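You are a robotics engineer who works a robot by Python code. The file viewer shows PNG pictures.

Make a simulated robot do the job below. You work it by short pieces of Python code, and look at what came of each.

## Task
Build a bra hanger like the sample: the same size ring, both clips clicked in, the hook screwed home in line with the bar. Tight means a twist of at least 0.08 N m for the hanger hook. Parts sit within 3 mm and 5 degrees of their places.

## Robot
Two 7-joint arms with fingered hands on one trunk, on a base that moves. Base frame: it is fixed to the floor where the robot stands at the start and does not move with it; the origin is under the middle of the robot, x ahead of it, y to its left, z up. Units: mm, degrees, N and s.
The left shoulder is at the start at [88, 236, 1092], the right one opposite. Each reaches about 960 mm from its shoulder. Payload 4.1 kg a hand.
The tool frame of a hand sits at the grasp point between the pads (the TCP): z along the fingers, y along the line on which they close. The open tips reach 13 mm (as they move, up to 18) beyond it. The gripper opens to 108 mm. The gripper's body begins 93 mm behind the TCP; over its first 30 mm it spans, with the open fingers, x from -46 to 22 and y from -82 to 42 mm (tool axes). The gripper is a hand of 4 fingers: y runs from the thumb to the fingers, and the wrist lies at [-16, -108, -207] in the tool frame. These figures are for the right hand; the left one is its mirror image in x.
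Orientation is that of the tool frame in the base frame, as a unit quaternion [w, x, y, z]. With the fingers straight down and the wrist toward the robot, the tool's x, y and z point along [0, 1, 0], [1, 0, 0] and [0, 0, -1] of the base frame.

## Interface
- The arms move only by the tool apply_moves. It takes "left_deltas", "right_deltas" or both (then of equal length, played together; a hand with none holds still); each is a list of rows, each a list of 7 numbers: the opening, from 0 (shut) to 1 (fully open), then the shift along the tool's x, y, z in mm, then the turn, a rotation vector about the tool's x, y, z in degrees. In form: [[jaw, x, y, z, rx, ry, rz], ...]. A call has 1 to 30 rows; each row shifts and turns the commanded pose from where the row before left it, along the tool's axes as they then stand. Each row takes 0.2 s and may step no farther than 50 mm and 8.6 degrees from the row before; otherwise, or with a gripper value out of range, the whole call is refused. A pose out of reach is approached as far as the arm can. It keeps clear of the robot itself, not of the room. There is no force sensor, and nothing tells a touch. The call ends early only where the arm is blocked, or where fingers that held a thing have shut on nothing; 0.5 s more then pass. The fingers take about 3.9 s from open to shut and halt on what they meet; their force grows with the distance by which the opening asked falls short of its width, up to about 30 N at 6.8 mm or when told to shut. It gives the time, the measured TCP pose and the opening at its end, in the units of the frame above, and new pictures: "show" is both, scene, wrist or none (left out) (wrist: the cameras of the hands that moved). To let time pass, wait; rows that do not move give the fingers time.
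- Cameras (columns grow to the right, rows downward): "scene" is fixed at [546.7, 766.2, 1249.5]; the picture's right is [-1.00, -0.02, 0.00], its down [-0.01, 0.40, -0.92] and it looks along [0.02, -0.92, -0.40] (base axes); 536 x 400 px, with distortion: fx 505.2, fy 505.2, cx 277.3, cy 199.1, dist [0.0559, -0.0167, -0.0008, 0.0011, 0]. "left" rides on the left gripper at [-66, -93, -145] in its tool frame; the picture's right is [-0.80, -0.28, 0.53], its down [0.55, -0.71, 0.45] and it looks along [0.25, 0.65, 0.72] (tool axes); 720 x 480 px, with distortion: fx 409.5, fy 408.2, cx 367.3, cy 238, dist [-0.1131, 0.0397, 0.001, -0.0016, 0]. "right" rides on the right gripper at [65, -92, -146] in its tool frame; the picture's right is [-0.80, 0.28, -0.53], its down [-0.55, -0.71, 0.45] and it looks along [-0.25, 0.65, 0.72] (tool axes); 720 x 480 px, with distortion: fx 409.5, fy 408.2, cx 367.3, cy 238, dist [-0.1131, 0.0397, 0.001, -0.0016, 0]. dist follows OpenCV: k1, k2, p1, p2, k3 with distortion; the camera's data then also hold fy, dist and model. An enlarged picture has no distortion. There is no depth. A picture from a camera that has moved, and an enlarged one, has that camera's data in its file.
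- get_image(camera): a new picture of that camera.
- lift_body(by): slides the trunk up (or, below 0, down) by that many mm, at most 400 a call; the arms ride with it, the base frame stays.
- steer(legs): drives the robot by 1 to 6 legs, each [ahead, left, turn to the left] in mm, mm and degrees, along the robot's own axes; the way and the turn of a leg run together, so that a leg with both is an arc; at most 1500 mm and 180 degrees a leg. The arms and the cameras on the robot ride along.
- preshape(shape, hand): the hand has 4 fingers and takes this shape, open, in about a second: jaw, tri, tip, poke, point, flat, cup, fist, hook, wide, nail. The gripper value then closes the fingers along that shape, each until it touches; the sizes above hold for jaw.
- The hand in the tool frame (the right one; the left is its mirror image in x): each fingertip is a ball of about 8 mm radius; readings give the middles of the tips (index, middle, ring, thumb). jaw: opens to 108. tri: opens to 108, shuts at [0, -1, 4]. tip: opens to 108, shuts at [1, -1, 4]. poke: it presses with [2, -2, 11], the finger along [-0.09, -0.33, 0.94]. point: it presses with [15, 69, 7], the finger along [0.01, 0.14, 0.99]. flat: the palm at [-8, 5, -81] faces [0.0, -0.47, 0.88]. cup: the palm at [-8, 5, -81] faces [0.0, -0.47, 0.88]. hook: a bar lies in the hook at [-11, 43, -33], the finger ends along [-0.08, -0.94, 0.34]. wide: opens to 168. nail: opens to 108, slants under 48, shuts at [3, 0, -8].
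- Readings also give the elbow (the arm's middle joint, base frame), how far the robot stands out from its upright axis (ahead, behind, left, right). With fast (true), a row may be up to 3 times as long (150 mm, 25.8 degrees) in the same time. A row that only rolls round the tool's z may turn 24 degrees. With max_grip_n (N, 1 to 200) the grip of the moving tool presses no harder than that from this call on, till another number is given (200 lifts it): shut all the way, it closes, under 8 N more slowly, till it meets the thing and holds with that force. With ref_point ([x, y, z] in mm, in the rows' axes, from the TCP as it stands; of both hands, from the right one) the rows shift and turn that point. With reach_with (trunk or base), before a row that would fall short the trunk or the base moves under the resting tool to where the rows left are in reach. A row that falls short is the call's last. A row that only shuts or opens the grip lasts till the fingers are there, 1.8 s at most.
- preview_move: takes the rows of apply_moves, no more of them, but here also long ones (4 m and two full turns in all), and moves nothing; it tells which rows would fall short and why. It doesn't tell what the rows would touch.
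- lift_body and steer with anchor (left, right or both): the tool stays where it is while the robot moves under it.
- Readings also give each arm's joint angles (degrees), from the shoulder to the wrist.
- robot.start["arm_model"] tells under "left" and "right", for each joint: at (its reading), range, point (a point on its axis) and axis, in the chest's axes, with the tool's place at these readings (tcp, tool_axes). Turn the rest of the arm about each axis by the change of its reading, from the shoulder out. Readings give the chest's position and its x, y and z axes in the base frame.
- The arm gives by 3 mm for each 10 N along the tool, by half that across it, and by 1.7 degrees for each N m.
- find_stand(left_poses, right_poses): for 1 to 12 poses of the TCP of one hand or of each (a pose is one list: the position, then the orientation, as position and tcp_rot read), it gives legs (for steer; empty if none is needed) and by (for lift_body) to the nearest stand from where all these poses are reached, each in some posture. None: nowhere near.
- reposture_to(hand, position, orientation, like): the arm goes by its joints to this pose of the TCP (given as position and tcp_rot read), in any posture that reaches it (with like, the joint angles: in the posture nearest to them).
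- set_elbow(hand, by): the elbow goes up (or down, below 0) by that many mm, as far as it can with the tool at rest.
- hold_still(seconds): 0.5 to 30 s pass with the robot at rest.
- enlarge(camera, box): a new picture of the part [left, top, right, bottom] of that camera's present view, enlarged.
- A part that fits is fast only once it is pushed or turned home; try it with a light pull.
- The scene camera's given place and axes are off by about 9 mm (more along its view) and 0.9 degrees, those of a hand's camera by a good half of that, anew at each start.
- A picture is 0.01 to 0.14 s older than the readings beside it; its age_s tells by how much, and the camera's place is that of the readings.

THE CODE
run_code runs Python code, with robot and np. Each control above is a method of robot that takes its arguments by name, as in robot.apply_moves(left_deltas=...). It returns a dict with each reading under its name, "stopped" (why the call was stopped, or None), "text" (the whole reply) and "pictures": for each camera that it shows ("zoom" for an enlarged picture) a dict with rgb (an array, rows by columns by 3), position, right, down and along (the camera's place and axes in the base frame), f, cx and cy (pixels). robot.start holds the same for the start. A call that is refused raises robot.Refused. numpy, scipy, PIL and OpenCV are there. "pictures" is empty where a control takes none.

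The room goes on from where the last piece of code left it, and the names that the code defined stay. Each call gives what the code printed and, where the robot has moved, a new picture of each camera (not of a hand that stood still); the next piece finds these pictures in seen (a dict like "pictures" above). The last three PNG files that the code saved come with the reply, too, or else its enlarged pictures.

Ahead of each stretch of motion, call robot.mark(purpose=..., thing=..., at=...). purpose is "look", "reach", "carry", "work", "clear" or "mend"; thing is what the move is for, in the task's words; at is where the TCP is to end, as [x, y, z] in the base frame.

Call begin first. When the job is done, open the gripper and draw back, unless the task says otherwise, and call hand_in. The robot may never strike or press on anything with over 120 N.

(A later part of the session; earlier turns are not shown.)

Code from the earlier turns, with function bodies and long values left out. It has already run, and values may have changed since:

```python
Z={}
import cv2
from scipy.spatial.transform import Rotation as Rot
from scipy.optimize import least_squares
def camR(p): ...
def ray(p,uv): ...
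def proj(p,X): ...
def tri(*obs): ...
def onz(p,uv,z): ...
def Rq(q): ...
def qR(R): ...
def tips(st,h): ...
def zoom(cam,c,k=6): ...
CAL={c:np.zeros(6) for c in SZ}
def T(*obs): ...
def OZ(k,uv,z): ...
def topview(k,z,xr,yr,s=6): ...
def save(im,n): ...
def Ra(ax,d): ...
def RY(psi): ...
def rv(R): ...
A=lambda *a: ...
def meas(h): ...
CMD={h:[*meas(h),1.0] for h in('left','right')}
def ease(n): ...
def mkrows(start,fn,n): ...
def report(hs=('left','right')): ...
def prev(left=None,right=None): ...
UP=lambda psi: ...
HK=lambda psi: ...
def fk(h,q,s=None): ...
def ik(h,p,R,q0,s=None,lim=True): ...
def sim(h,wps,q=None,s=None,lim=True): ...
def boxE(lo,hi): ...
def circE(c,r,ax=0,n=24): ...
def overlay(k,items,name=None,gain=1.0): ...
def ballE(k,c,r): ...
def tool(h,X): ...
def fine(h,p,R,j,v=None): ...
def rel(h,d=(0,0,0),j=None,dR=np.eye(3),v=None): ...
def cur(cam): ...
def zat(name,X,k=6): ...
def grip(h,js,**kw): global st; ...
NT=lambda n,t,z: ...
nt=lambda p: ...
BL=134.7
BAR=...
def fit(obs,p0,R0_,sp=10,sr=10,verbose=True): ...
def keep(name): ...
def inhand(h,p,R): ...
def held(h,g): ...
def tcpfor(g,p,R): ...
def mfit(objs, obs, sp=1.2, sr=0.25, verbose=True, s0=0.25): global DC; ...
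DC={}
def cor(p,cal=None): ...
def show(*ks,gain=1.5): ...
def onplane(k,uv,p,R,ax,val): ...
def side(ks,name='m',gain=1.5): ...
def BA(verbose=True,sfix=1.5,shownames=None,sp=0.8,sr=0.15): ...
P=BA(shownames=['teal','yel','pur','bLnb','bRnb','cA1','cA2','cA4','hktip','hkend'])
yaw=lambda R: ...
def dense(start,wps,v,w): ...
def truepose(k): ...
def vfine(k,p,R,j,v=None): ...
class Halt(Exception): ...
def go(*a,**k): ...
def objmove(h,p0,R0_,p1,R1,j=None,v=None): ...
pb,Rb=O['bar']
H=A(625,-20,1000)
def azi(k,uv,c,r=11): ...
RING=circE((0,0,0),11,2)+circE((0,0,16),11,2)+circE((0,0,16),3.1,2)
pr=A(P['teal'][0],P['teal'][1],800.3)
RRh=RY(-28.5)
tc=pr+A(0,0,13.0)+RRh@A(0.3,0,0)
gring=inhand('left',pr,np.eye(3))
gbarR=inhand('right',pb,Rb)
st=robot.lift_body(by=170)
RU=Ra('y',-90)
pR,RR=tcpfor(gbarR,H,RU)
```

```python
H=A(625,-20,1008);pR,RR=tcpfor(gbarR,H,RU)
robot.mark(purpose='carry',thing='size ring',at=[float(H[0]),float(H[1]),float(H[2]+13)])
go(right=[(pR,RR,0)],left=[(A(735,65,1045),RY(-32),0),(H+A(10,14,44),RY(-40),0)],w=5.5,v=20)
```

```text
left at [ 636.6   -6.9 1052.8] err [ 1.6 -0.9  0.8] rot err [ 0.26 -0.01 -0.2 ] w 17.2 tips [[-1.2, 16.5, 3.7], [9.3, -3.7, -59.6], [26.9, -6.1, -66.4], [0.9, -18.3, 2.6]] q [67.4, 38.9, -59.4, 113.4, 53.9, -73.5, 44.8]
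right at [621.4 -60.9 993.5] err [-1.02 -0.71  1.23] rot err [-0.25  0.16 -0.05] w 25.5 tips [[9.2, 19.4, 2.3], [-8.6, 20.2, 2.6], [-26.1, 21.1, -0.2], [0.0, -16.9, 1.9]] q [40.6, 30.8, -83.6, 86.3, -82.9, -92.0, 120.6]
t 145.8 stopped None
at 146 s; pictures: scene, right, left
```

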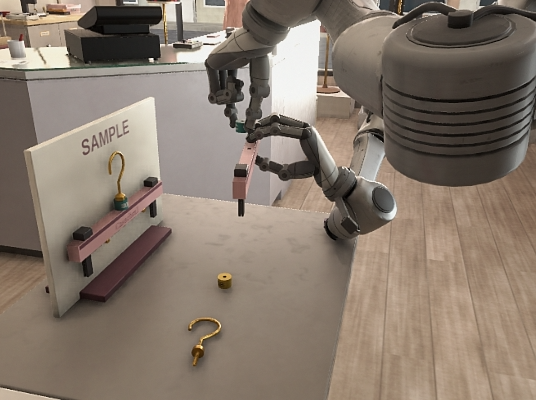

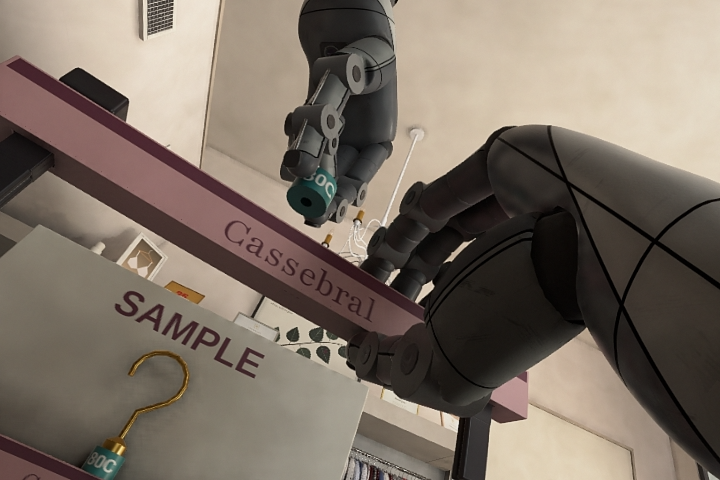

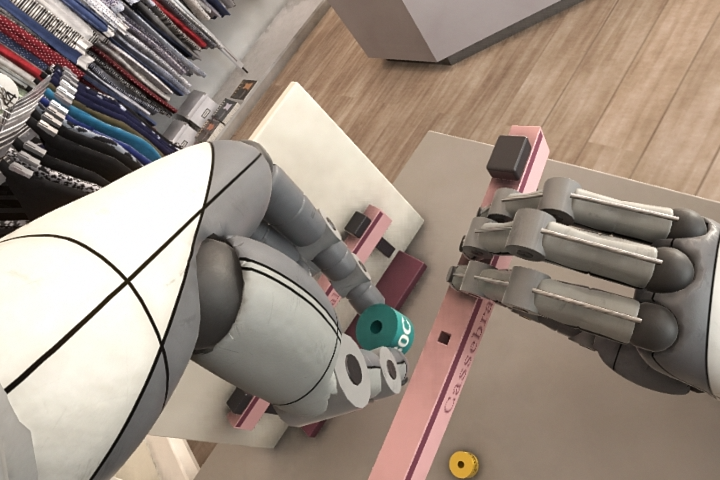

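```python
Z['lQ']=zoom('left',(415,330),5);Z['rX']=zoom('right',(315,222),4);Z['sB']=zoom('scene',(245,160),4.2);Z['lR']=zoom('left',(520,160),6);Z['rY']=zoom('right',(70,110),4);Z['rZ']=zoom('right',(500,410),6)
show('lQ','rX','sB')
```

```text
at 146 s; pictures: o_lQ.png, o_rX.png, o_sB.png
```

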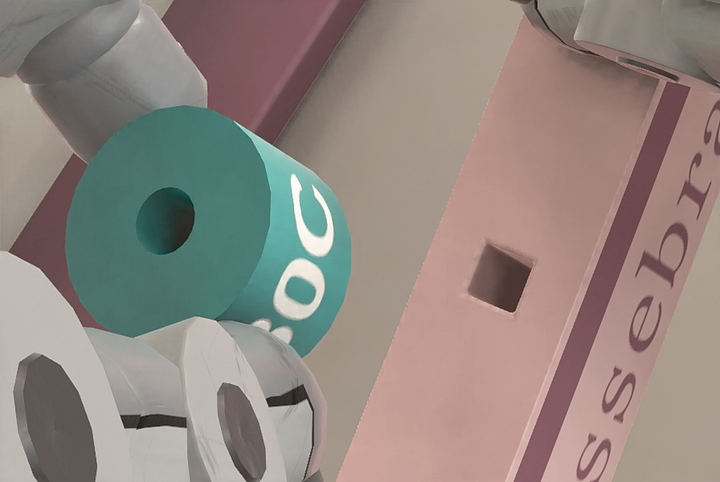

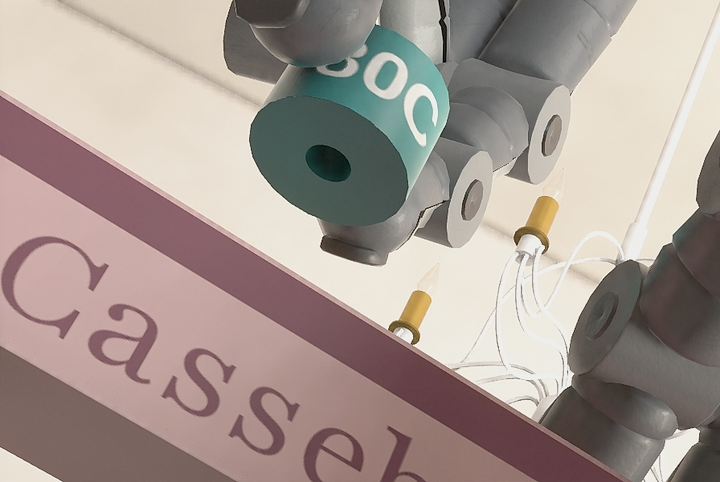

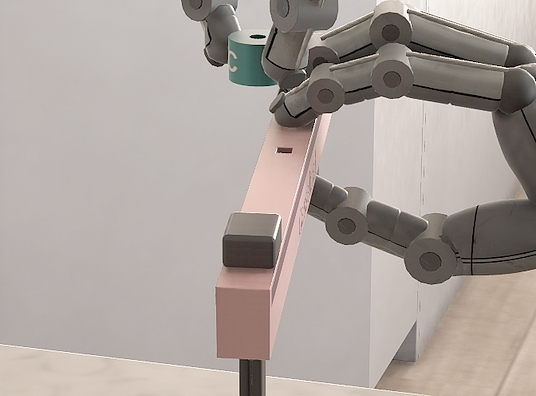

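```python
show('lR','rY','rZ')
```

```text
at 146 s; pictures: o_lR.png, o_rY.png, o_rZ.png
```

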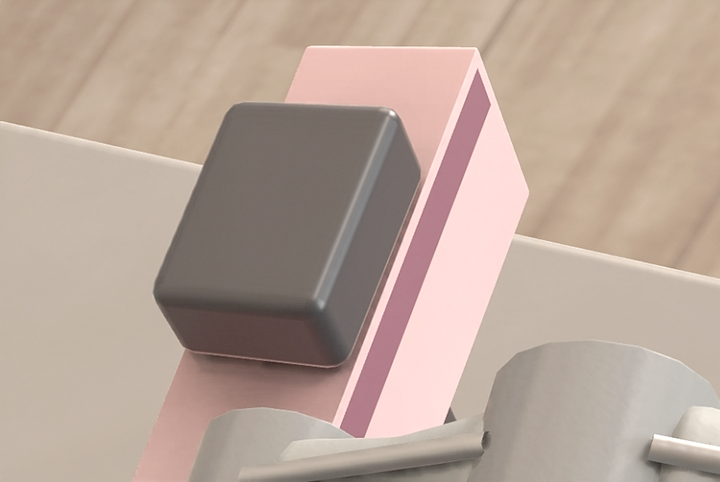

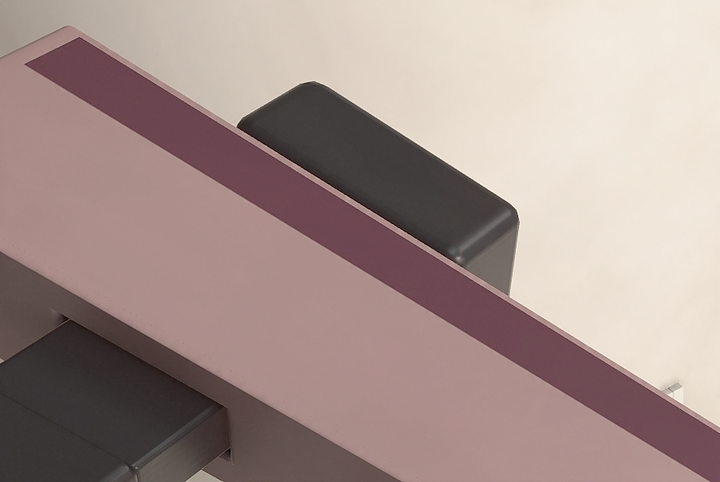

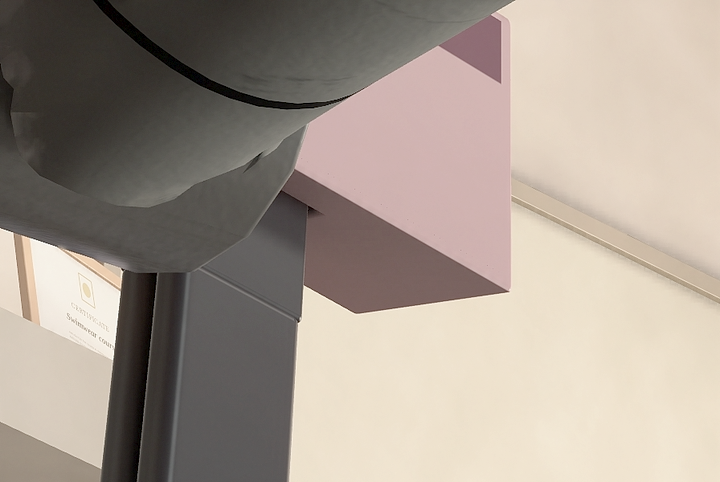

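```python
def mfit(objs,obs,sp=1.2,sr=0.25,verbose=True,s0=0.25):
    on=list(objs);key=lambda k:(Z[k]['cam'],)+tuple(np.round(Z[k]['position'],0))
    grp=sorted({key(o[1]) for o in obs});n=6*len(on)
    def un(x): return {m:(objs[m][0]+x[6*i:6*i+3],Rot.from_rotvec(np.radians(x[6*i+3:6*i+6])).as_matrix()@objs[m][1]) for i,m in enumerate(on)},dict(zip(grp,x[n:].reshape(-1,6)))
    sig=np.concatenate([np.r_[np.ones(3)*objs[m][2],np.ones(3)*objs[m][3]] for m in on]+[np.r_[[sp]*3,[sr]*3] if g[0]!='scene' else np.r_[[.5]*3,[.03]*3] for g in grp])
    def res(x,pri=True):
        O,G=un(x);O[None]=(np.zeros(3),np.eye(3));cc={k:cor(Z[k],{Z[k]['cam']:CAL[Z[k]['cam']]+G[key(k)]}) for k in {o[1] for o in obs}};r=[]
        for o in obs:
            p,R=O[o[0]];q=cc[o[1]]
            if isinstance(o[3],str):
                a,d=ray(q,o[2]);a=(a-p)@R;d=d@R
                if o[3]=='cyl': r.append(abs(a[0]*d[1]-a[1]*d[0])/np.hypot(d[0],d[1])-o[4])
                else:
                    X=a+d*(o[4]-a[2])/d[2];rr=np.hypot(X[0],X[1]);e=np.r_[X[:2]/rr,0];t=np.array([-e[1],e[0],0]);nn=np.cross(t,d);r.append((rr-o[5])*abs(nn@e)/np.linalg.norm(nn))
                continue
            X=p+R@np.array(o[3],float);s=((X-q['position'])@q['along'])/q['f']
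            if len(o)==4: r+=list((proj(q,X)-o[2])*s)
            else:
                a=proj(q,X);b=proj(q,p+R@np.array(o[4],float));d=(b-a)/np.linalg.norm(b-a);e=np.array(o[2])-a;r.append((d[0]*e[1]-d[1]*e[0])*s)
        return np.r_[np.array(r)/s0,x/sig] if pri else np.array(r)
    o=least_squares(res,np.zeros(len(sig)));O,G=un(o.x);DC.update(G)
    if verbose:
        sd=np.sqrt(np.diag(np.linalg.inv(o.jac.T@o.jac)))
        for i,m in enumerate(on):print(m,'p',O[m][0],'rot',rv(O[m][1]@RU.T) if m=='bar' else rv(O[m][1]),'z axis',O[m][1][:,2],'sd',sd[6*i:6*i+6])
        for g in grp:print(g[0],G[g])
        print('res',res(o.x,False))
    return O
I3=np.eye(3)
obR=[('bar','rY',(72,24),(0,BL,9)),('bar','rY',(719,426),(0,BL,9),(0,0,9)),('bar','rY',(232,463),(-26,100.3,-4.6)),('bar','rZ',(511,292),(-26,-BL,9)),('bar','rZ',(355,314),(-26,-BL,-9)),('bar','rZ',(510,18),(0,-BL,9)),('bar','rX',(0,90),(0,BL,9),(0,0,9))]
ob=obR+[('bar','lQ',(501.5,279.5),(0,0,0)),('bar','lQ',(337,481),(0,0,-9),(0,50,-9)),('bar','lQ',(523,18),(0,0,-9),(0,50,-9)),('bar','lR',(306,45),(0,-BL,-9)),('bar','lR',(477,47),(0,-BL,9)),('bar','lR',(530,193),(-26,-BL,9)),
('bar','sB',(284.5,150),(0,0,0)),('bar','sB',(215,286),(0,BL,-9)),('bar','sB',(270,288),(0,BL,9)),('bar','sB',(217,358),(-26,BL,-9)),('bar','sB',(270,360),(-26,BL,9)),
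('ring','lQ',(165.5,220.5),(0,0,16)),('ring','rX',(328,163),(0,0,0)),('ring','sB',(257,37),(0,0,16)),
('ring','lQ',(66,240),'c',16,11),('ring','lQ',(180,105),'c',16,11),('ring','lQ',(271,200),'c',16,11),('ring','lQ',(352,255),'c',0,11),('ring','lQ',(280,150),'cyl',11),
('ring','rX',(249,137),'c',0,11),('ring','rX',(356,226),'c',0,11),('ring','rX',(408,188),'c',0,11),('ring','rX',(300,96),'c',0,11),('ring','rX',(428,160),'cyl',11),('ring','rX',(272,91),'cyl',11),('ring','rX',(450,100),'c',16,11),('ring','sB',(227.5,60),'cyl',11),('ring','sB',(256,86),'c',0,11)]
p0,Rr=held('left',gring)
O=mfit({'bar':(H,RU,10,10),'ring':(p0,I3,10,A(10,10,.1))},ob);pb,Rb=O['bar'];pr,Rr=O['ring']
print('ring rel',pr-pb)
for k in('lQ','rX','sB'):overlay(k,[(RING,pr,Rr),(BAR,pb,Rb)],gain=1.3)
```

```text
bar p [ 625.94  -19.93 1005.91] rot [-2.13 -0.19 -0.44] z axis [-1.    0.01 -0.  ] sd [0.55 0.94 0.59 0.11 0.32 0.1 ]
ring p [ 635.11   -8.93 1037.25] rot [ 0.18 -0.17  0.  ] z axis [-0. -0.  1.] sd [0.58 0.87 0.59 0.85 0.94 0.1 ]
left [-0.18  0.03 -0.8  -0.01  0.13  0.19]
right [-0.38  0.47 -0.96 -0.04 -0.09 -0.17]
scene [-0.12 -0.12  0.06  0.   -0.01 -0.  ]
res [-0.04  0.04 -0.01 -0.04  0.03 -0.02 -0.04  0.05 -0.01 -0.01  0.06  0.13 -0.12 -0.02  0.1  -0.03 -0.05  0.09  0.07 -0.04  0.09 -0.02 -0.23 -0.    0.2   0.06
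 -0.01  0.16 -0.11 -0.2   0.05 -0.09 -0.01 -0.05  0.04  0.04  0.   -0.07 -0.13 -0.02 -0.09 -0.01  0.05  0.05 -0.07 -0.01 -0.05  0.08 -0.02  0.02  0.07 -0.11]
ring rel [ 9.17 11.   31.34]
at 146 s; pictures: o_lQ.png, o_rX.png, o_sB.png
```

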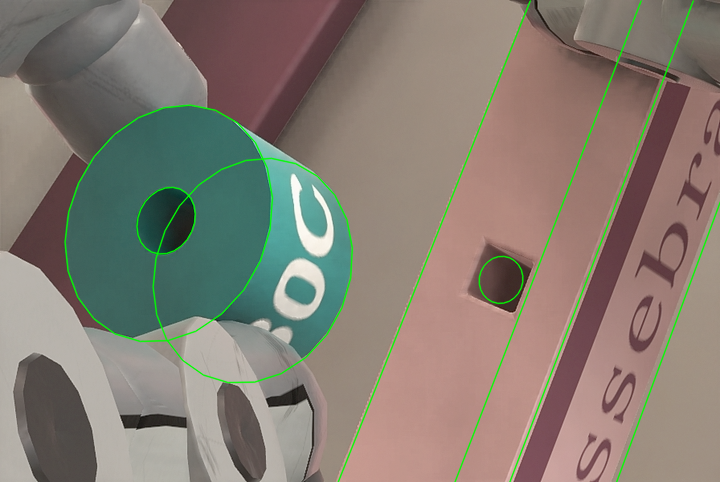

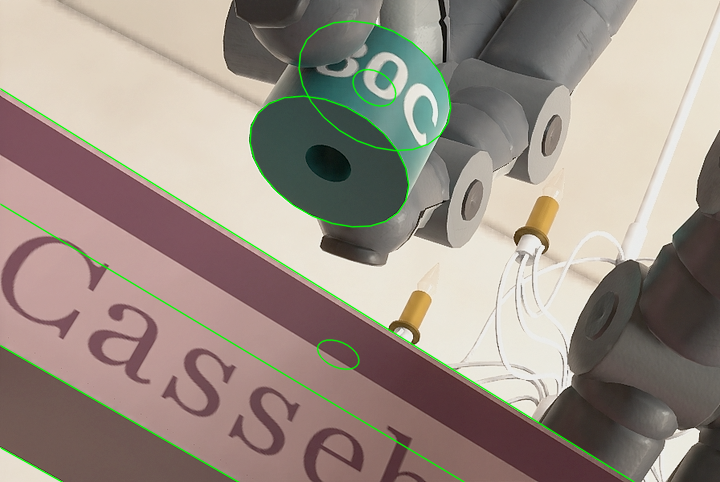

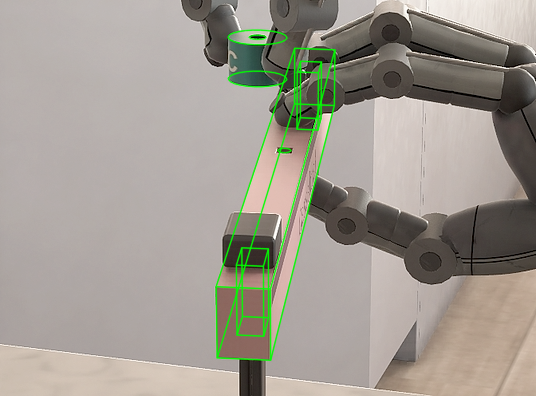

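```python
Rb1=Ra('z',-0.44)@RU
e=objmove('left',pr,I3,pb+A(0,0,3),I3,v=5)
go(right=[objmove('right',pb,Rb,pb,Rb1)],left=[(e[0]+A(1,1,14),e[1],0,9),e])
Rb=Rb1;pr=pb+A(0,0,3)
Z['lS']=zoom('left',(395,320),4.5);Z['r_1']=zoom('right',(320,240),4);Z['sC']=zoom('scene',(245,160),4.2);Z['lT']=zoom('left',(500,145),6);Z['r_2']=zoom('right',(70,110),4);Z['r_3']=zoom('right',(500,410),6)
show('lS','r_1','sC')
def shift(a,b,uv,r=25,s=25):
    A_=cv2.cvtColor(Z[a]['rgb'],cv2.COLOR_RGB2GRAY).astype(np.float32);B=cv2.cvtColor(Z[b]['rgb'],cv2.COLOR_RGB2GRAY).astype(np.float32)
    pad=r+s;A_=np.pad(A_,pad,mode='edge');B=np.pad(B,pad,mode='edge');x,y=int(round(uv[0]))+pad,int(round(uv[1]))+pad
    m=cv2.matchTemplate(B[y-pad:y+pad+1,x-pad:x+pad+1],A_[y-r:y+r+1,x-r:x+r+1],cv2.TM_CCOEFF_NORMED);j,i=np.unravel_index(m.argmax(),m.shape)
    f=lambda a,b,c:0.5*(a-c)/(a-2*b+c)
    dx=f(*m[j,i-1:i+2]) if 0<i<2*s else 0;dy=f(*m[j-1:j+2,i]) if 0<j<2*s else 0
    return A(uv[0]+i-s+dx,uv[1]+j-s+dy),m.max()
print(shift('rY','r_2',(72,24)),shift('rY','r_2',(232,463)),shift('rZ','r_3',(511,292)),shift('rZ','r_3',(355,314)))
```

```text
left at [ 627.2  -17.7 1022.4] err [ 1.37 -0.7  -1.26] rot err [ 0.26 -0.01 -0.2 ] w 17.5 tips [[-1.2, 16.5, 3.7], [9.3, -3.7, -59.6], [26.9, -6.1, -66.4], [0.9, -18.3, 2.6]] q [65.7, 37.5, -62.2, 113.6, 50.0, -72.1, 46.8]
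right at [622.2 -60.3 993.3] err [-0.18 -0.6   2.53] rot err [-0.38  0.27  0.13] w 25.8 tips [[9.2, 19.4, 2.3], [-8.6, 20.2, 2.6], [-26.1, 21.1, -0.2], [0.0, -16.9, 1.9]] q [40.2, 29.9, -83.0, 85.8, -82.7, -92.5, 121.9]
t 147.5 stopped None
(array([71.91, 24.07]), np.float32(0.98196137)) (array([231.67, 463.13]), np.float32(0.9882889)) (array([510.89, 292.01]), np.float32(0.99838537)) (array([355.06, 313.94]), np.float32(0.99902385))
at 148 s; pictures: scene, right, left, o_lS.png, o_r_1.png, o_sC.png
```

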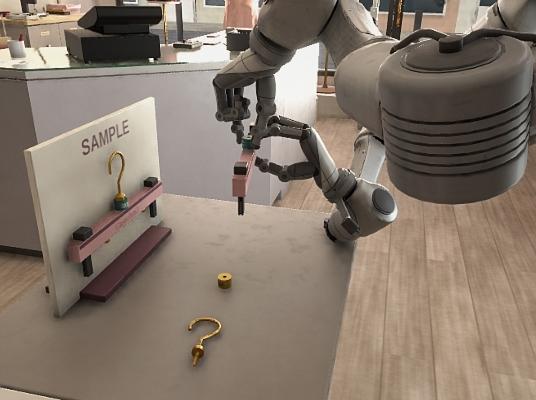

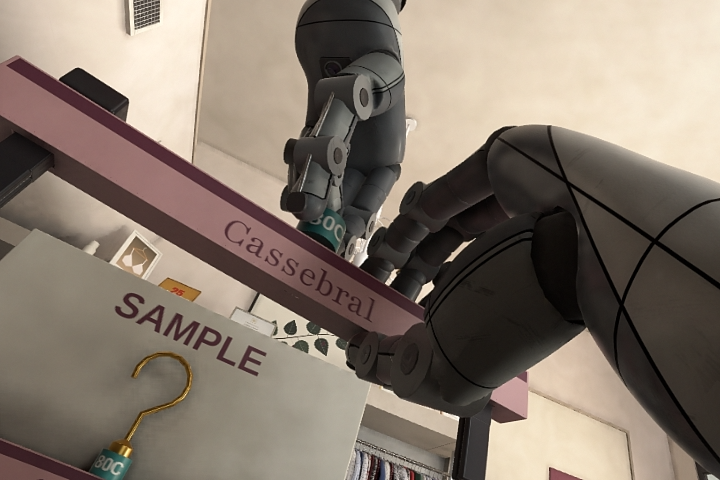

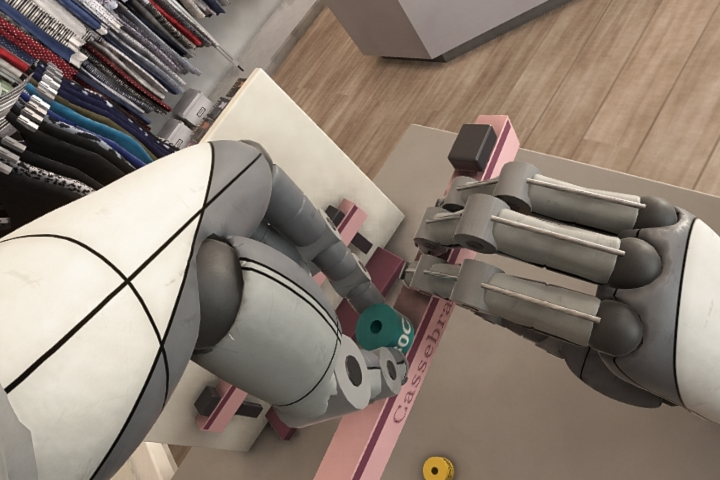

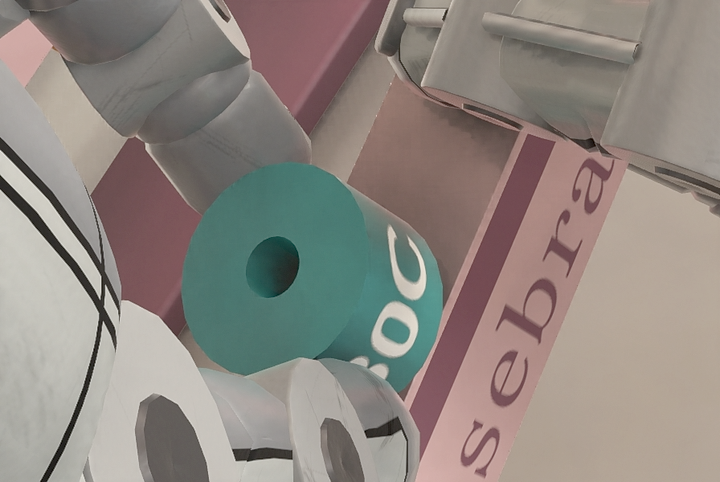

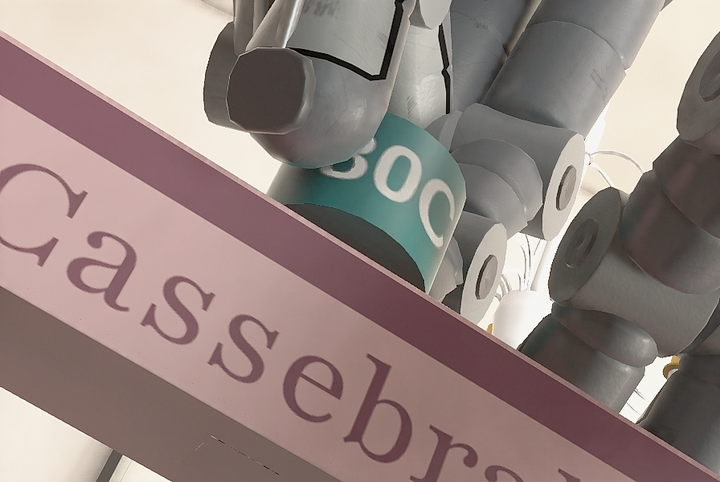

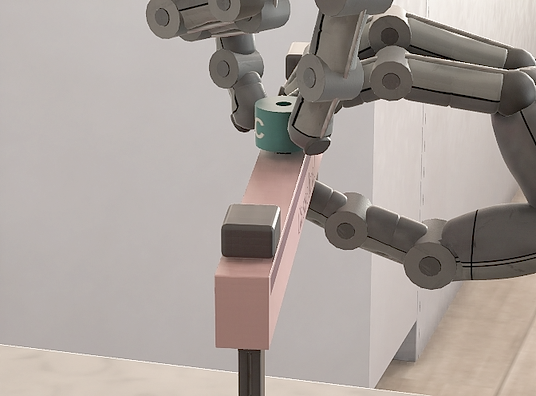

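```python
Z['sD']=zoom('scene',(249,146),9);show('lT','sD')
```

```text
at 148 s; pictures: o_lT.png, o_sD.png
```

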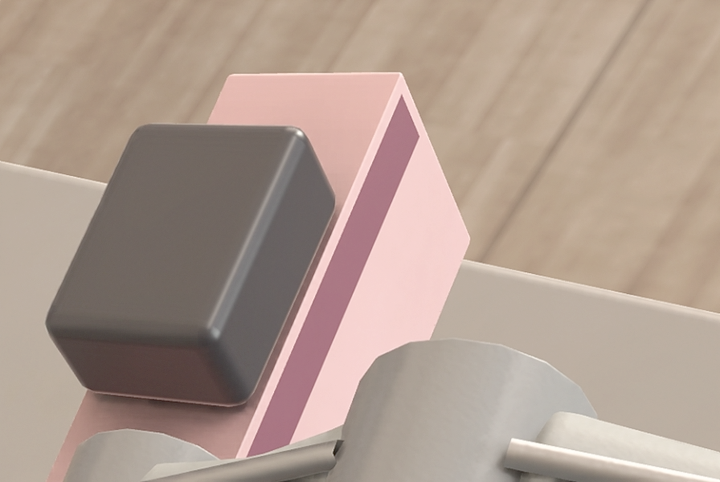

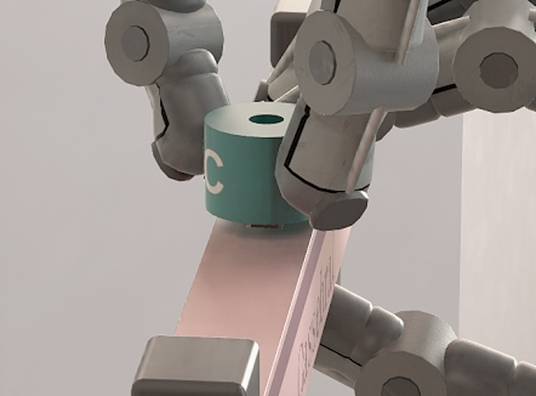

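```python
def obRight(a,b): return [('bar',a,(72,24),(0,BL,9)),('bar',a,(719,426),(0,BL,9),(0,0,9)),('bar',a,(232,463),(-26,100.3,-4.6)),('bar',b,(511,292),(-26,-BL,9)),('bar',b,(355,314),(-26,-BL,-9)),('bar',b,(510,18),(0,-BL,9))]
ob=obRight('r_2','r_3')+[('bar','r_1',(0,30),(0,BL,9),(0,0,9)),('bar','lS',(395,78),(0,0,-9),(0,50,-9)),('bar','lS',(497,481),(-26,0,9),(-26,50,9)),('bar','lT',(229,74),(0,-BL,-9)),('bar','lT',(401,72),(0,-BL,9)),('bar','lT',(471,239),(-26,-BL,9)),
('bar','sC',(214,277),(0,BL,-9)),('bar','sC',(269,279),(0,BL,9)),('bar','sC',(216,348),(-26,BL,-9)),('bar','sC',(269,350),(-26,BL,9)),('bar','sD',(263.5,229),(0,3,0)),
('ring','lS',(273,267),(0,0,16)),('ring','sD',(266,119),(0,0,16)),
('ring','lS',(183,285),'c',16,11),('ring','lS',(287,163),'c',16,11),('ring','lS',(443,298),'c',0,11),('ring','lS',(380,205),'cyl',11),
('ring','r_1',(320,204),'c',0,11),('ring','r_1',(395,241),'c',0,11),('ring','r_1',(446,251),'cyl',11),('ring','r_1',(274,178),'cyl',11),('ring','r_1',(467,192),'c',16,11),('ring','sD',(204,150),'cyl',11),('ring','sD',(262,224),'c',0,11)]
O=mfit({'bar':(pb,Rb,10,10),'ring':(pr,I3,10,A(1,1,.1))},ob);pb,Rb=O['bar'];pr,Rr=O['ring']
print('ring rel',pr-pb)
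```

```text
bar p [ 626.11  -17.82 1005.72] rot [-0.23 -0.03 -0.36] z axis [-1.    0.01 -0.  ] sd [0.56 1.01 0.62 0.11 0.32 0.09]
ring p [ 626.05  -18.96 1008.48] rot [ 0.18 -0.32  0.  ] z axis [-0.01 -0.    1.  ] sd [0.57 0.91 0.61 0.78 0.75 0.1 ]
left [-0.5  -0.75 -0.88 -0.05  0.   -0.06]
right [-0.04  0.98 -1.08 -0.03 -0.02 -0.26]
scene [-0.07 -0.   -0.07 -0.   -0.    0.  ]
res [-0.08  0.06 -0.03 -0.02  0.09 -0.04 -0.01  0.03 -0.03  0.01  0.08  0.1  -0.2   0.29 -0.13  0.01  0.06 -0.03  0.08  0.08  0.14 -0.33  0.02 -0.29 -0.21  0.27
  0.07  0.32 -0.09 -0.18  0.04 -0.03  0.04  0.1  -0.16 -0.12 -0.01  0.03  0.   -0.12  0.02 -0.01 -0.02  0.01 -0.11]
ring rel [-0.06 -1.15  2.76]
at 148 s; pictures: none, as the robot has not moved
```

```python
go(left=[rel('left',(0.05,1.15,-1.3)),rel('left',(0.05,1.15,-3.0))],v=1.2)
def views(sfx):
    Z['l1'+sfx]=zoom('left',(395,320),4.5);Z['r1'+sfx]=zoom('right',(320,240),4);Z['s1'+sfx]=zoom('scene',(245,160),4.2);Z['l2'+sfx]=zoom('left',(500,145),6);Z['r2'+sfx]=zoom('right',(70,110),4);Z['r3'+sfx]=zoom('right',(500,410),6);Z['s2'+sfx]=zoom('scene',(249,146),9)
    print(shift('rY','r2'+sfx,(72,24)),shift('rZ','r3'+sfx,(511,292)))
    show('l1'+sfx,'r1'+sfx,'s2'+sfx)
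views('a')
for a,b,uv in[('lS','l1a',(273,267)),('lS','l1a',(535,300)),('r_1','r1a',(398,175)),('sD','s2a',(266,119)),('sC','s1a',(269,279))]:print(b,shift(a,b,uv)[0]-uv)
```

```text
left at [ 628.5  -17.1 1019.1] err [ 2.62 -1.25 -1.56] rot err [ 0.26 -0.01 -0.2 ] w 17.1 tips [[-1.2, 16.5, 3.7], [9.3, -3.7, -59.6], [26.9, -6.1, -66.4], [0.9, -18.3, 2.6]] q [65.4, 37.5, -62.3, 113.5, 49.8, -71.8, 46.7]
t 148.8 stopped None
(array([65.03, 28.28]), np.float32(0.9744699)) (array([510.98, 289.98]), np.float32(0.99739695))
l1a [1.15 1.9 ]
l1a [  3.63 -12.92]
r1a [-23.66  17.74]
s2a [-2.59 17.71]
s1a [1.86 0.8 ]
at 149 s; pictures: scene, right, o_l1a.png, o_r1a.png, o_s2a.png
```

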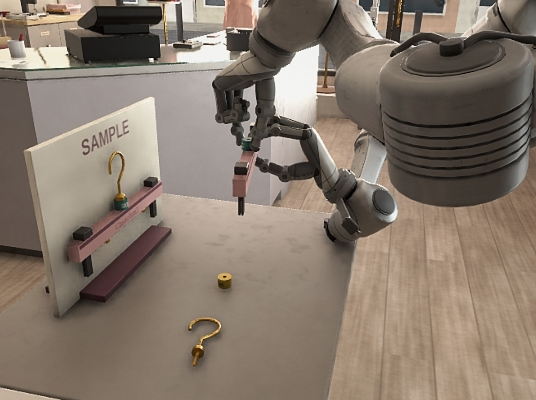

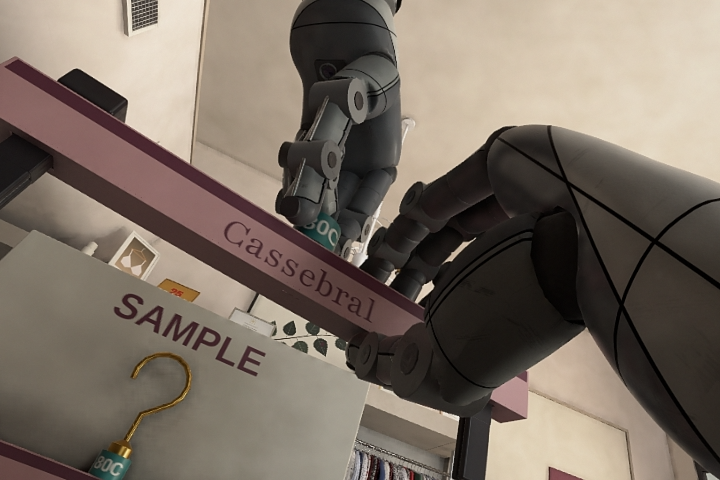

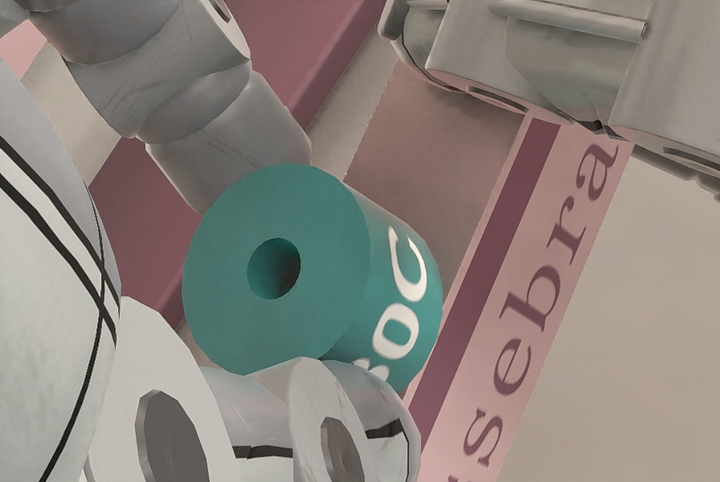

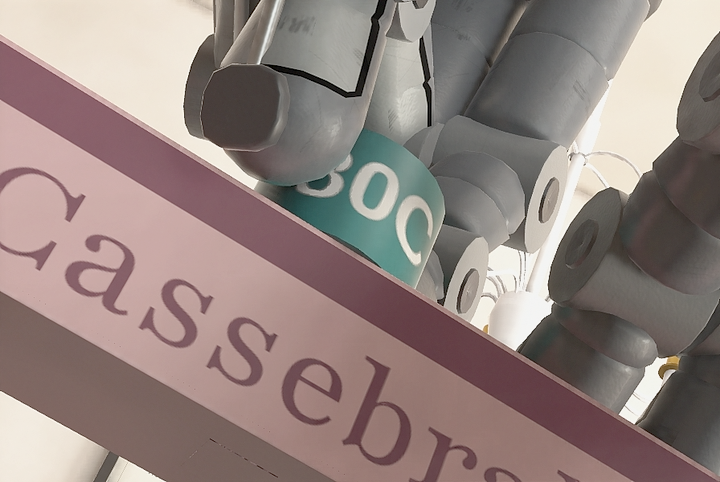

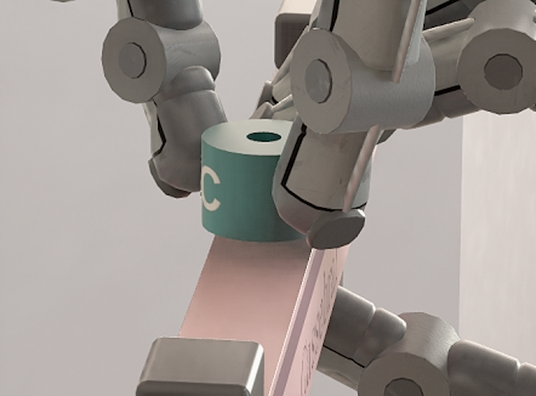

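```python
def track(ob,mp,r=16,s=30,thr=0.85):
    out=[]
    for o in ob:
        if o[1] not in mp: continue
        uv=np.array(o[2],float);Hh,Ww=Z[o[1]]['rgb'].shape[:2]
        if min(uv[0],uv[1],Ww-uv[0],Hh-uv[1])<12: continue
        u,c=shift(o[1],mp[o[1]],uv,r,s)
        if c>thr: out.append((o[0],mp[o[1]],tuple(u))+tuple(o[3:]))
        else: print('lost',o[:3],c)
    return out
ob0=ob
mp=lambda x:{'lS':'l1'+x,'r_1':'r1'+x,'sC':'s1'+x,'lT':'l2'+x,'r_2':'r2'+x,'r_3':'r3'+x,'sD':'s2'+x}
ob=[o for o in track([o for o in ob0 if not(o[0]=='bar' and o[1]=='sD') and not (o[0]=='ring' and o[1]=='r_1')],mp('a'))]+[('ring','r1a',(430,255),'cyl',11),('ring','r1a',(446,211),'c',16,11),('ring','r1a',(257,183),'cyl',11),('ring','r1a',(385,138),'c',16,11)]
O=mfit({'bar':(pb,Rb,10,10),'ring':(pr-A(0,-1,3),I3,10,A(.5,.5,.1))},ob);pb,Rb=O['bar'];pr,Rr=O['ring']
print('ring rel',pr-pb)
```

```text
lost ('ring', 'lS', (287, 163)) 0.7659993
lost ('ring', 'sD', (262, 224)) 0.77411664
bar p [ 625.27  -18.36 1005.74] rot [-0.37 -0.32 -0.49] z axis [-1.    0.01 -0.01] sd [0.57 1.01 0.62 0.14 0.33 0.11]
ring p [ 626.52  -18.35 1005.71] rot [ 0.07 -0.1   0.  ] z axis [-0. -0.  1.] sd [0.57 0.91 0.62 0.48 0.48 0.1 ]
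left [ 0.03 -0.36 -0.3   0.05  0.06  0.04]
right [-0.38  0.69 -0.95 -0.02 -0.06 -0.29]
scene [-0.06 -0.13 -0.07  0.   -0.01 -0.  ]
res [-0.05  0.03 -0.01  0.06 -0.03  0.01  0.09  0.02 -0.03 -0.02 -0.15 -0.16  0.03  0.05 -0.05  0.15  0.06  0.18 -0.27 -0.01 -0.22 -0.24  0.17  0.17  0.26 -0.02
  0.06 -0.11  0.02  0.04 -0.03 -0.07 -0.    0.    0.08  0.06 -0.11]
ring rel [ 1.24  0.01 -0.04]
at 149 s; pictures: none, as the robot has not moved
```

```python
oba=ob
go(left=[rel('left',(-1.15,0,0.1))],n=2)
views('b')
ob=track(oba,{k+'a':k+'b' for k in('l1','r1','s1','l2','r2','r3','s2')})
O=mfit({'bar':(pb,Rb,10,10),'ring':(pr,I3,10,A(.5,.5,.1))},ob);pb,Rb=O['bar'];pr,Rr=O['ring']
print('ring rel',pr-pb)
```

```text
left at [ 628.5  -17.  1019.1] err [ 3.77 -1.15 -1.66] rot err [ 0.26 -0.01 -0.2 ] w 17.4 tips [[-1.2, 16.5, 3.7], [9.3, -3.7, -59.6], [26.9, -6.1, -66.4], [0.9, -18.3, 2.6]] q [65.4, 37.5, -62.3, 113.5, 49.7, -71.8, 46.7]
t 149.7 stopped None
(array([61.19, 23.39]), np.float32(0.9701033)) (array([507.09, 287.96]), np.float32(0.99798965))
bar p [ 625.25  -18.51 1005.54] rot [-0.43 -0.22 -0.21] z axis [-1.  0. -0.] sd [0.57 1.01 0.62 0.14 0.33 0.11]
ring p [ 626.53  -18.34 1005.68] rot [ 0.03 -0.06  0.  ] z axis [-0. -0.  1.] sd [0.57 0.91 0.62 0.48 0.48 0.1 ]
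left [ 0.08 -0.36 -0.25  0.07  0.06  0.05]
right [-0.39  0.7  -0.94 -0.04 -0.07 -0.28]
scene [-0.05 -0.14 -0.07  0.   -0.01 -0.  ]
res [-0.02 -0.01 -0.03  0.11 -0.03  0.11  0.08  0.13 -0.07 -0.24 -0.15 -0.14  0.03  0.05 -0.04  0.14  0.04  0.13 -0.35  0.03 -0.09 -0.32  0.17  0.27  0.22  0.04
  0.05 -0.08  0.02  0.05  0.03 -0.05 -0.04  0.    0.06  0.06 -0.11]
ring rel [1.28 0.17 0.14]
at 150 s; pictures: scene, o_l1b.png, o_r1b.png, o_s2b.png
```

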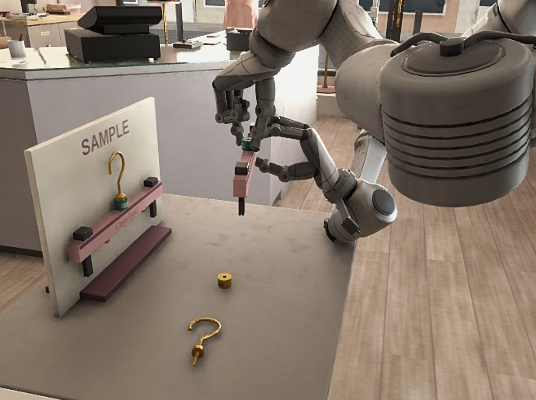

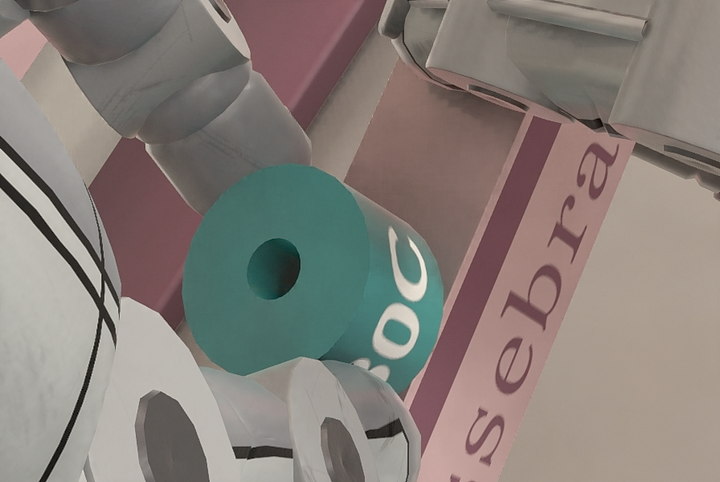

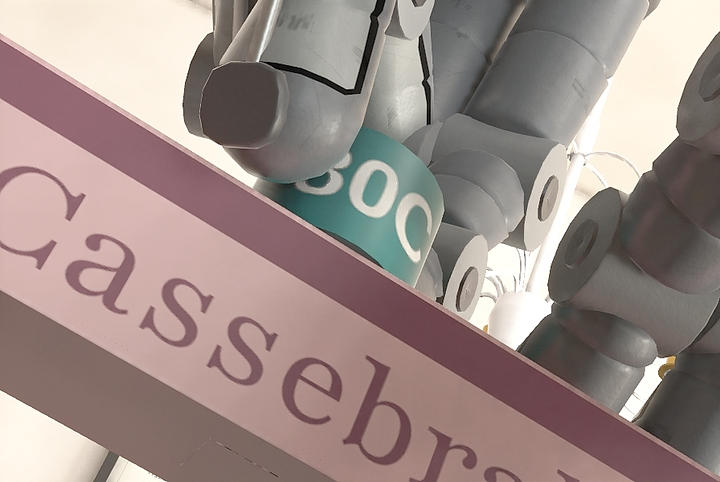

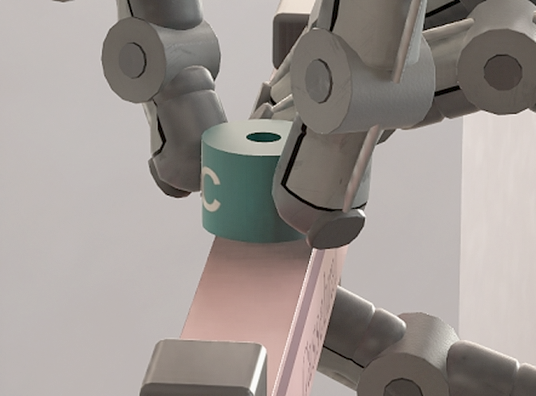

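```python
def ringcheck(x):
    global pb,Rb,pr,Rr
    views(x)
    ob=track(oba,{k+'a':k+x for k in('l1','r1','s1','l2','r2','r3','s2')})
    O=mfit({'bar':(pb,Rb,10,10),'ring':(pr,I3,10,A(.5,.5,.1))},ob);pb,Rb=O['bar'];pr,Rr=O['ring']
    print('ring rel',pr-pb)
go(left=[rel('left',(-1.3,0,0.1))],n=2)
ringcheck('c')
```

```text
left at [ 626.5  -16.2 1020.3] err [ 3.07 -0.35 -0.56] rot err [ 0.26 -0.01 -0.2 ] w 18.8 tips [[-1.2, 16.5, 3.7], [9.3, -3.7, -59.6], [26.9, -6.1, -66.4], [-0.3, -18.0, 3.3]] q [65.3, 37.5, -62.3, 113.9, 49.6, -72.0, 47.0]
t 150.6 stopped None
(array([61.23, 23.3 ]), np.float32(0.97349465)) (array([507.06, 287.92]), np.float32(0.9972399))
lost ('ring', 'l1a', (np.float64(443.0831618383527), np.float64(293.27147552371025))) 0.6358759
lost ('ring', 'r1a', (257, 183)) 0.7501731
bar p [ 625.31  -18.32 1005.5 ] rot [-0.4  -0.24 -0.22] z axis [-1.  0. -0.] sd [0.57 1.02 0.63 0.14 0.33 0.11]
ring p [ 624.82  -18.88 1005.81] rot [ 0.06 -0.09 -0.  ] z axis [-0. -0.  1.] sd [0.57 0.91 0.62 0.48 0.49 0.1 ]
left [ 0.27 -0.49 -0.64  0.1   0.13  0.06]
right [-0.44  0.73 -0.97 -0.04 -0.08 -0.26]
scene [-0.12 -0.1  -0.07  0.   -0.01 -0.  ]
res [-0.02  0.01 -0.04  0.1  -0.04  0.12  0.07  0.13 -0.06 -0.24 -0.18 -0.18  0.04  0.08 -0.04  0.17  0.04  0.11 -0.36  0.05 -0.06 -0.31  0.16  0.27  0.21 -0.01
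  0.08 -0.08  0.03  0.05 -0.09 -0.07 -0.12  0.12 -0.15]
ring rel [-0.48 -0.57  0.32]
at 151 s; pictures: scene, o_l1c.png, o_r1c.png, o_s2c.png
```

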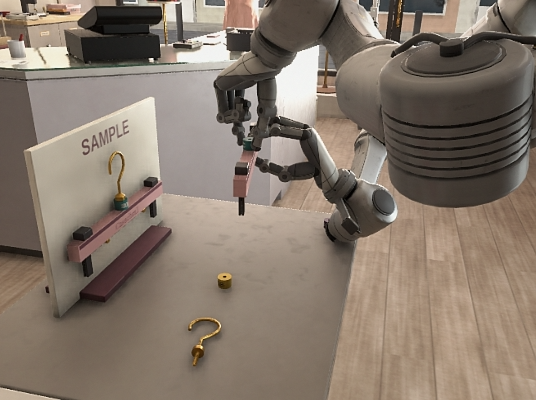

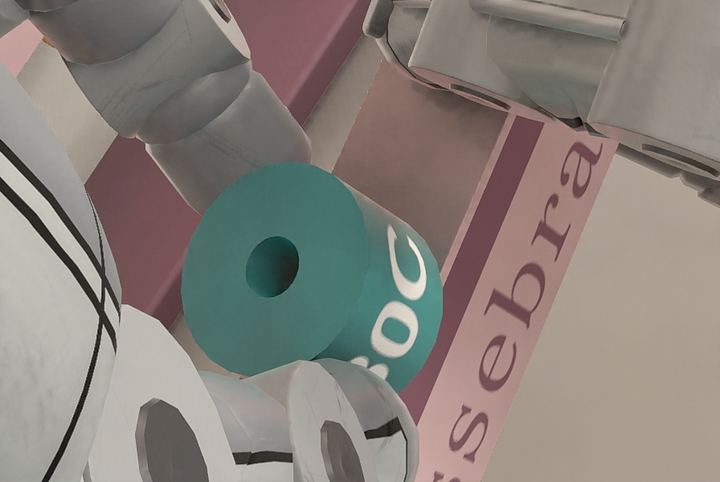

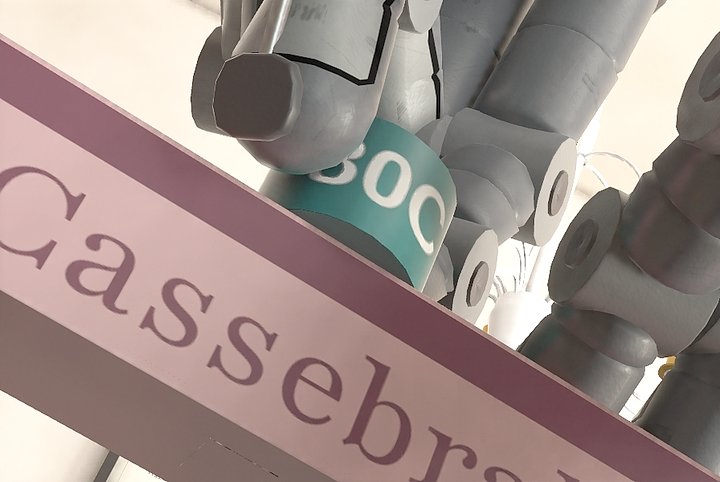

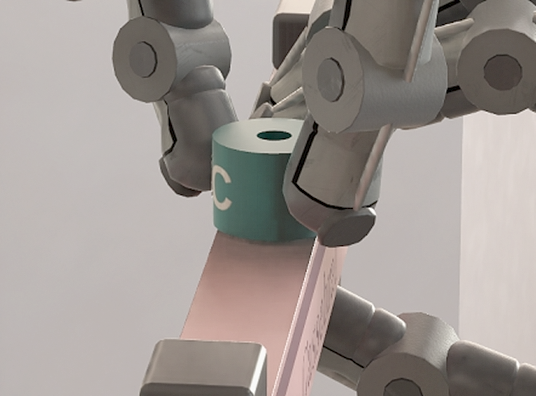

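```python
robot.mark(purpose='clear',thing='size ring',at=[float(x) for x in CMD['left'][0]+A(0,0,28)])
grip('left',[0.22,0.31],max_grip_n=3)
views('d')
```

```text
left at [ 626.5  -16.2 1020.3] err [ 3.07 -0.35 -0.56] rot err [ 0.26 -0.01 -0.2 ] w 33.8 tips [[0.4, 24.3, 4.0], [10.1, -4.9, -53.8], [26.7, -6.6, -60.2], [2.7, -24.7, 2.9]] q [65.3, 37.5, -62.3, 113.9, 49.6, -72.0, 47.0]
t 152.1 stopped None
(array([60.82, 23.4 ]), np.float32(0.9687433)) (array([507.  , 287.63]), np.float32(0.98408574))
at 152 s; pictures: scene, left, o_l1d.png, o_r1d.png, o_s2d.png
```

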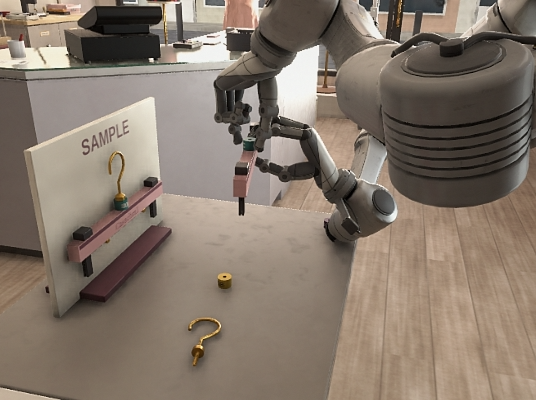

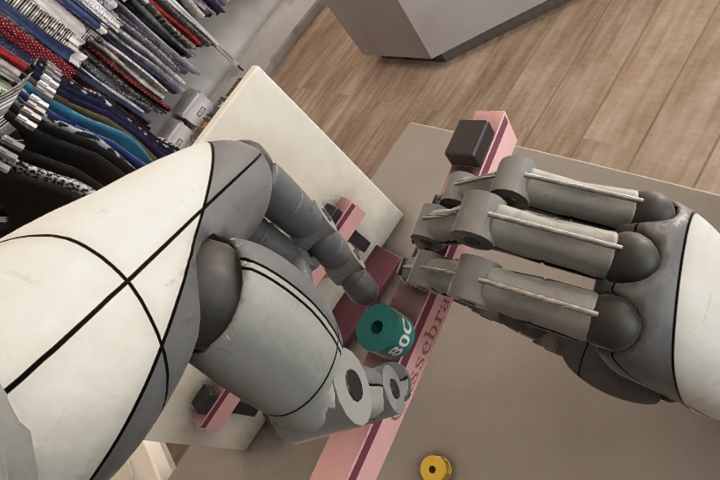

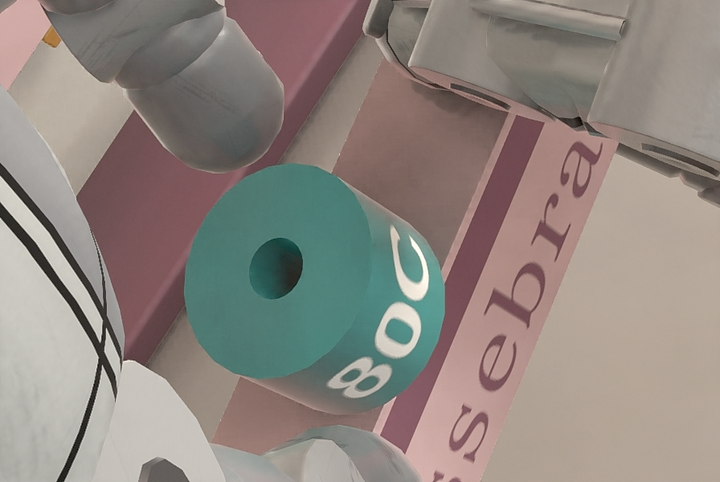

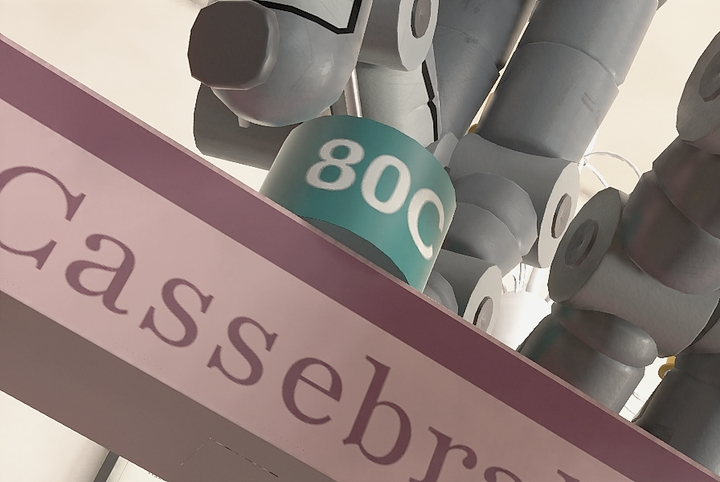

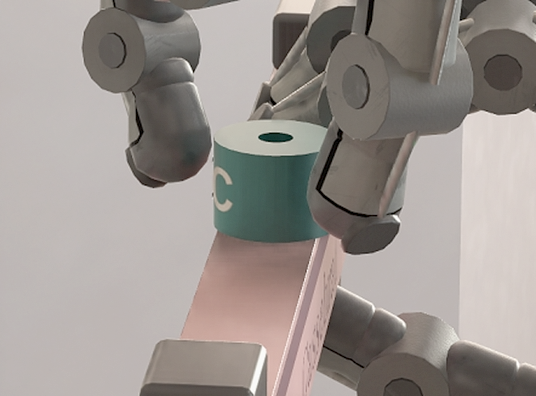

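```python
pk=A(764.3,90.5,812.9);Rk=RY(-28.5)
for uv in[(83,136),(57,136),(83,163),(171,116),(171,142)]:print(onplane('sA',uv,pk,Rk,0,37.5))
pts={n:T(('l2',a),('s9',b)) for n,a,b in[('tip',(97,390),(204,335)),('col',(211,331),(225,262)),('kink',(347,256),(247,179)),('end',(385,117),(176,124))]}
print(pts)
# hook model: z along the axis, origin at the collar's underside, x toward the open side
def hookE(rl=21.0,zc=57.2):
    ps=[A(0,0,10),A(0,0,30)]+[A(rl*np.cos(t),0,zc+rl*np.sin(t)) for t in np.radians(np.linspace(222,-20,11))]
    return list(zip(ps,ps[1:]))+circE((0,0,0),8.3,2)+circE((0,0,6),8.3,2)+circE((0,0,-25),2.0,2,12)+[(A(0,0,-25),A(0,0,0))]
HOOK=hookE()
ax=pts['kink'][0]-pts['tip'][0];print(np.linalg.norm(ax));ax/=np.linalg.norm(ax);xx=pts['end'][0]-pts['kink'][0];xx-=ax*(xx@ax);print(np.linalg.norm(xx),(pts['end'][0]-pts['tip'][0])@ax-25);xx/=np.linalg.norm(xx)
Rk=np.array([xx,np.cross(ax,xx),ax]).T;pk=pts['tip'][0]+25*ax;print(pk,Rk)
Z['sE']=zoom('scene',(205,342))
for k in('l2','sE'):overlay(k,[(HOOK,pk,Rk)])
```

```text
[ 37.5   21.87 -38.77]
[ 37.5   31.39 -35.62]
[ 37.5   22.99 -30.59]
[ 37.5   -9.98 -54.91]
[ 37.5   -9.08 -47.34]
{'tip': (array([668.79, 257.6 , 809.56]), array([0.56, 0.56])), 'col': (array([668.89, 232.83, 807.83]), array([0.38, 0.38])), 'kink': (array([669.29, 203.64, 806.76]), array([0.29, 0.29])), 'end': (array([689.97, 182.74, 804.92]), array([0.54, 0.54]))}
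54.02855392208058
20.508379410569102 50.18080726963882
[669.02 232.63 808.27] [[ 1.    0.04  0.01]
 [ 0.01 -0.05 -1.  ]
 [-0.04  1.   -0.05]]
at 152 s; pictures: o_l2.png, o_sE.png
```

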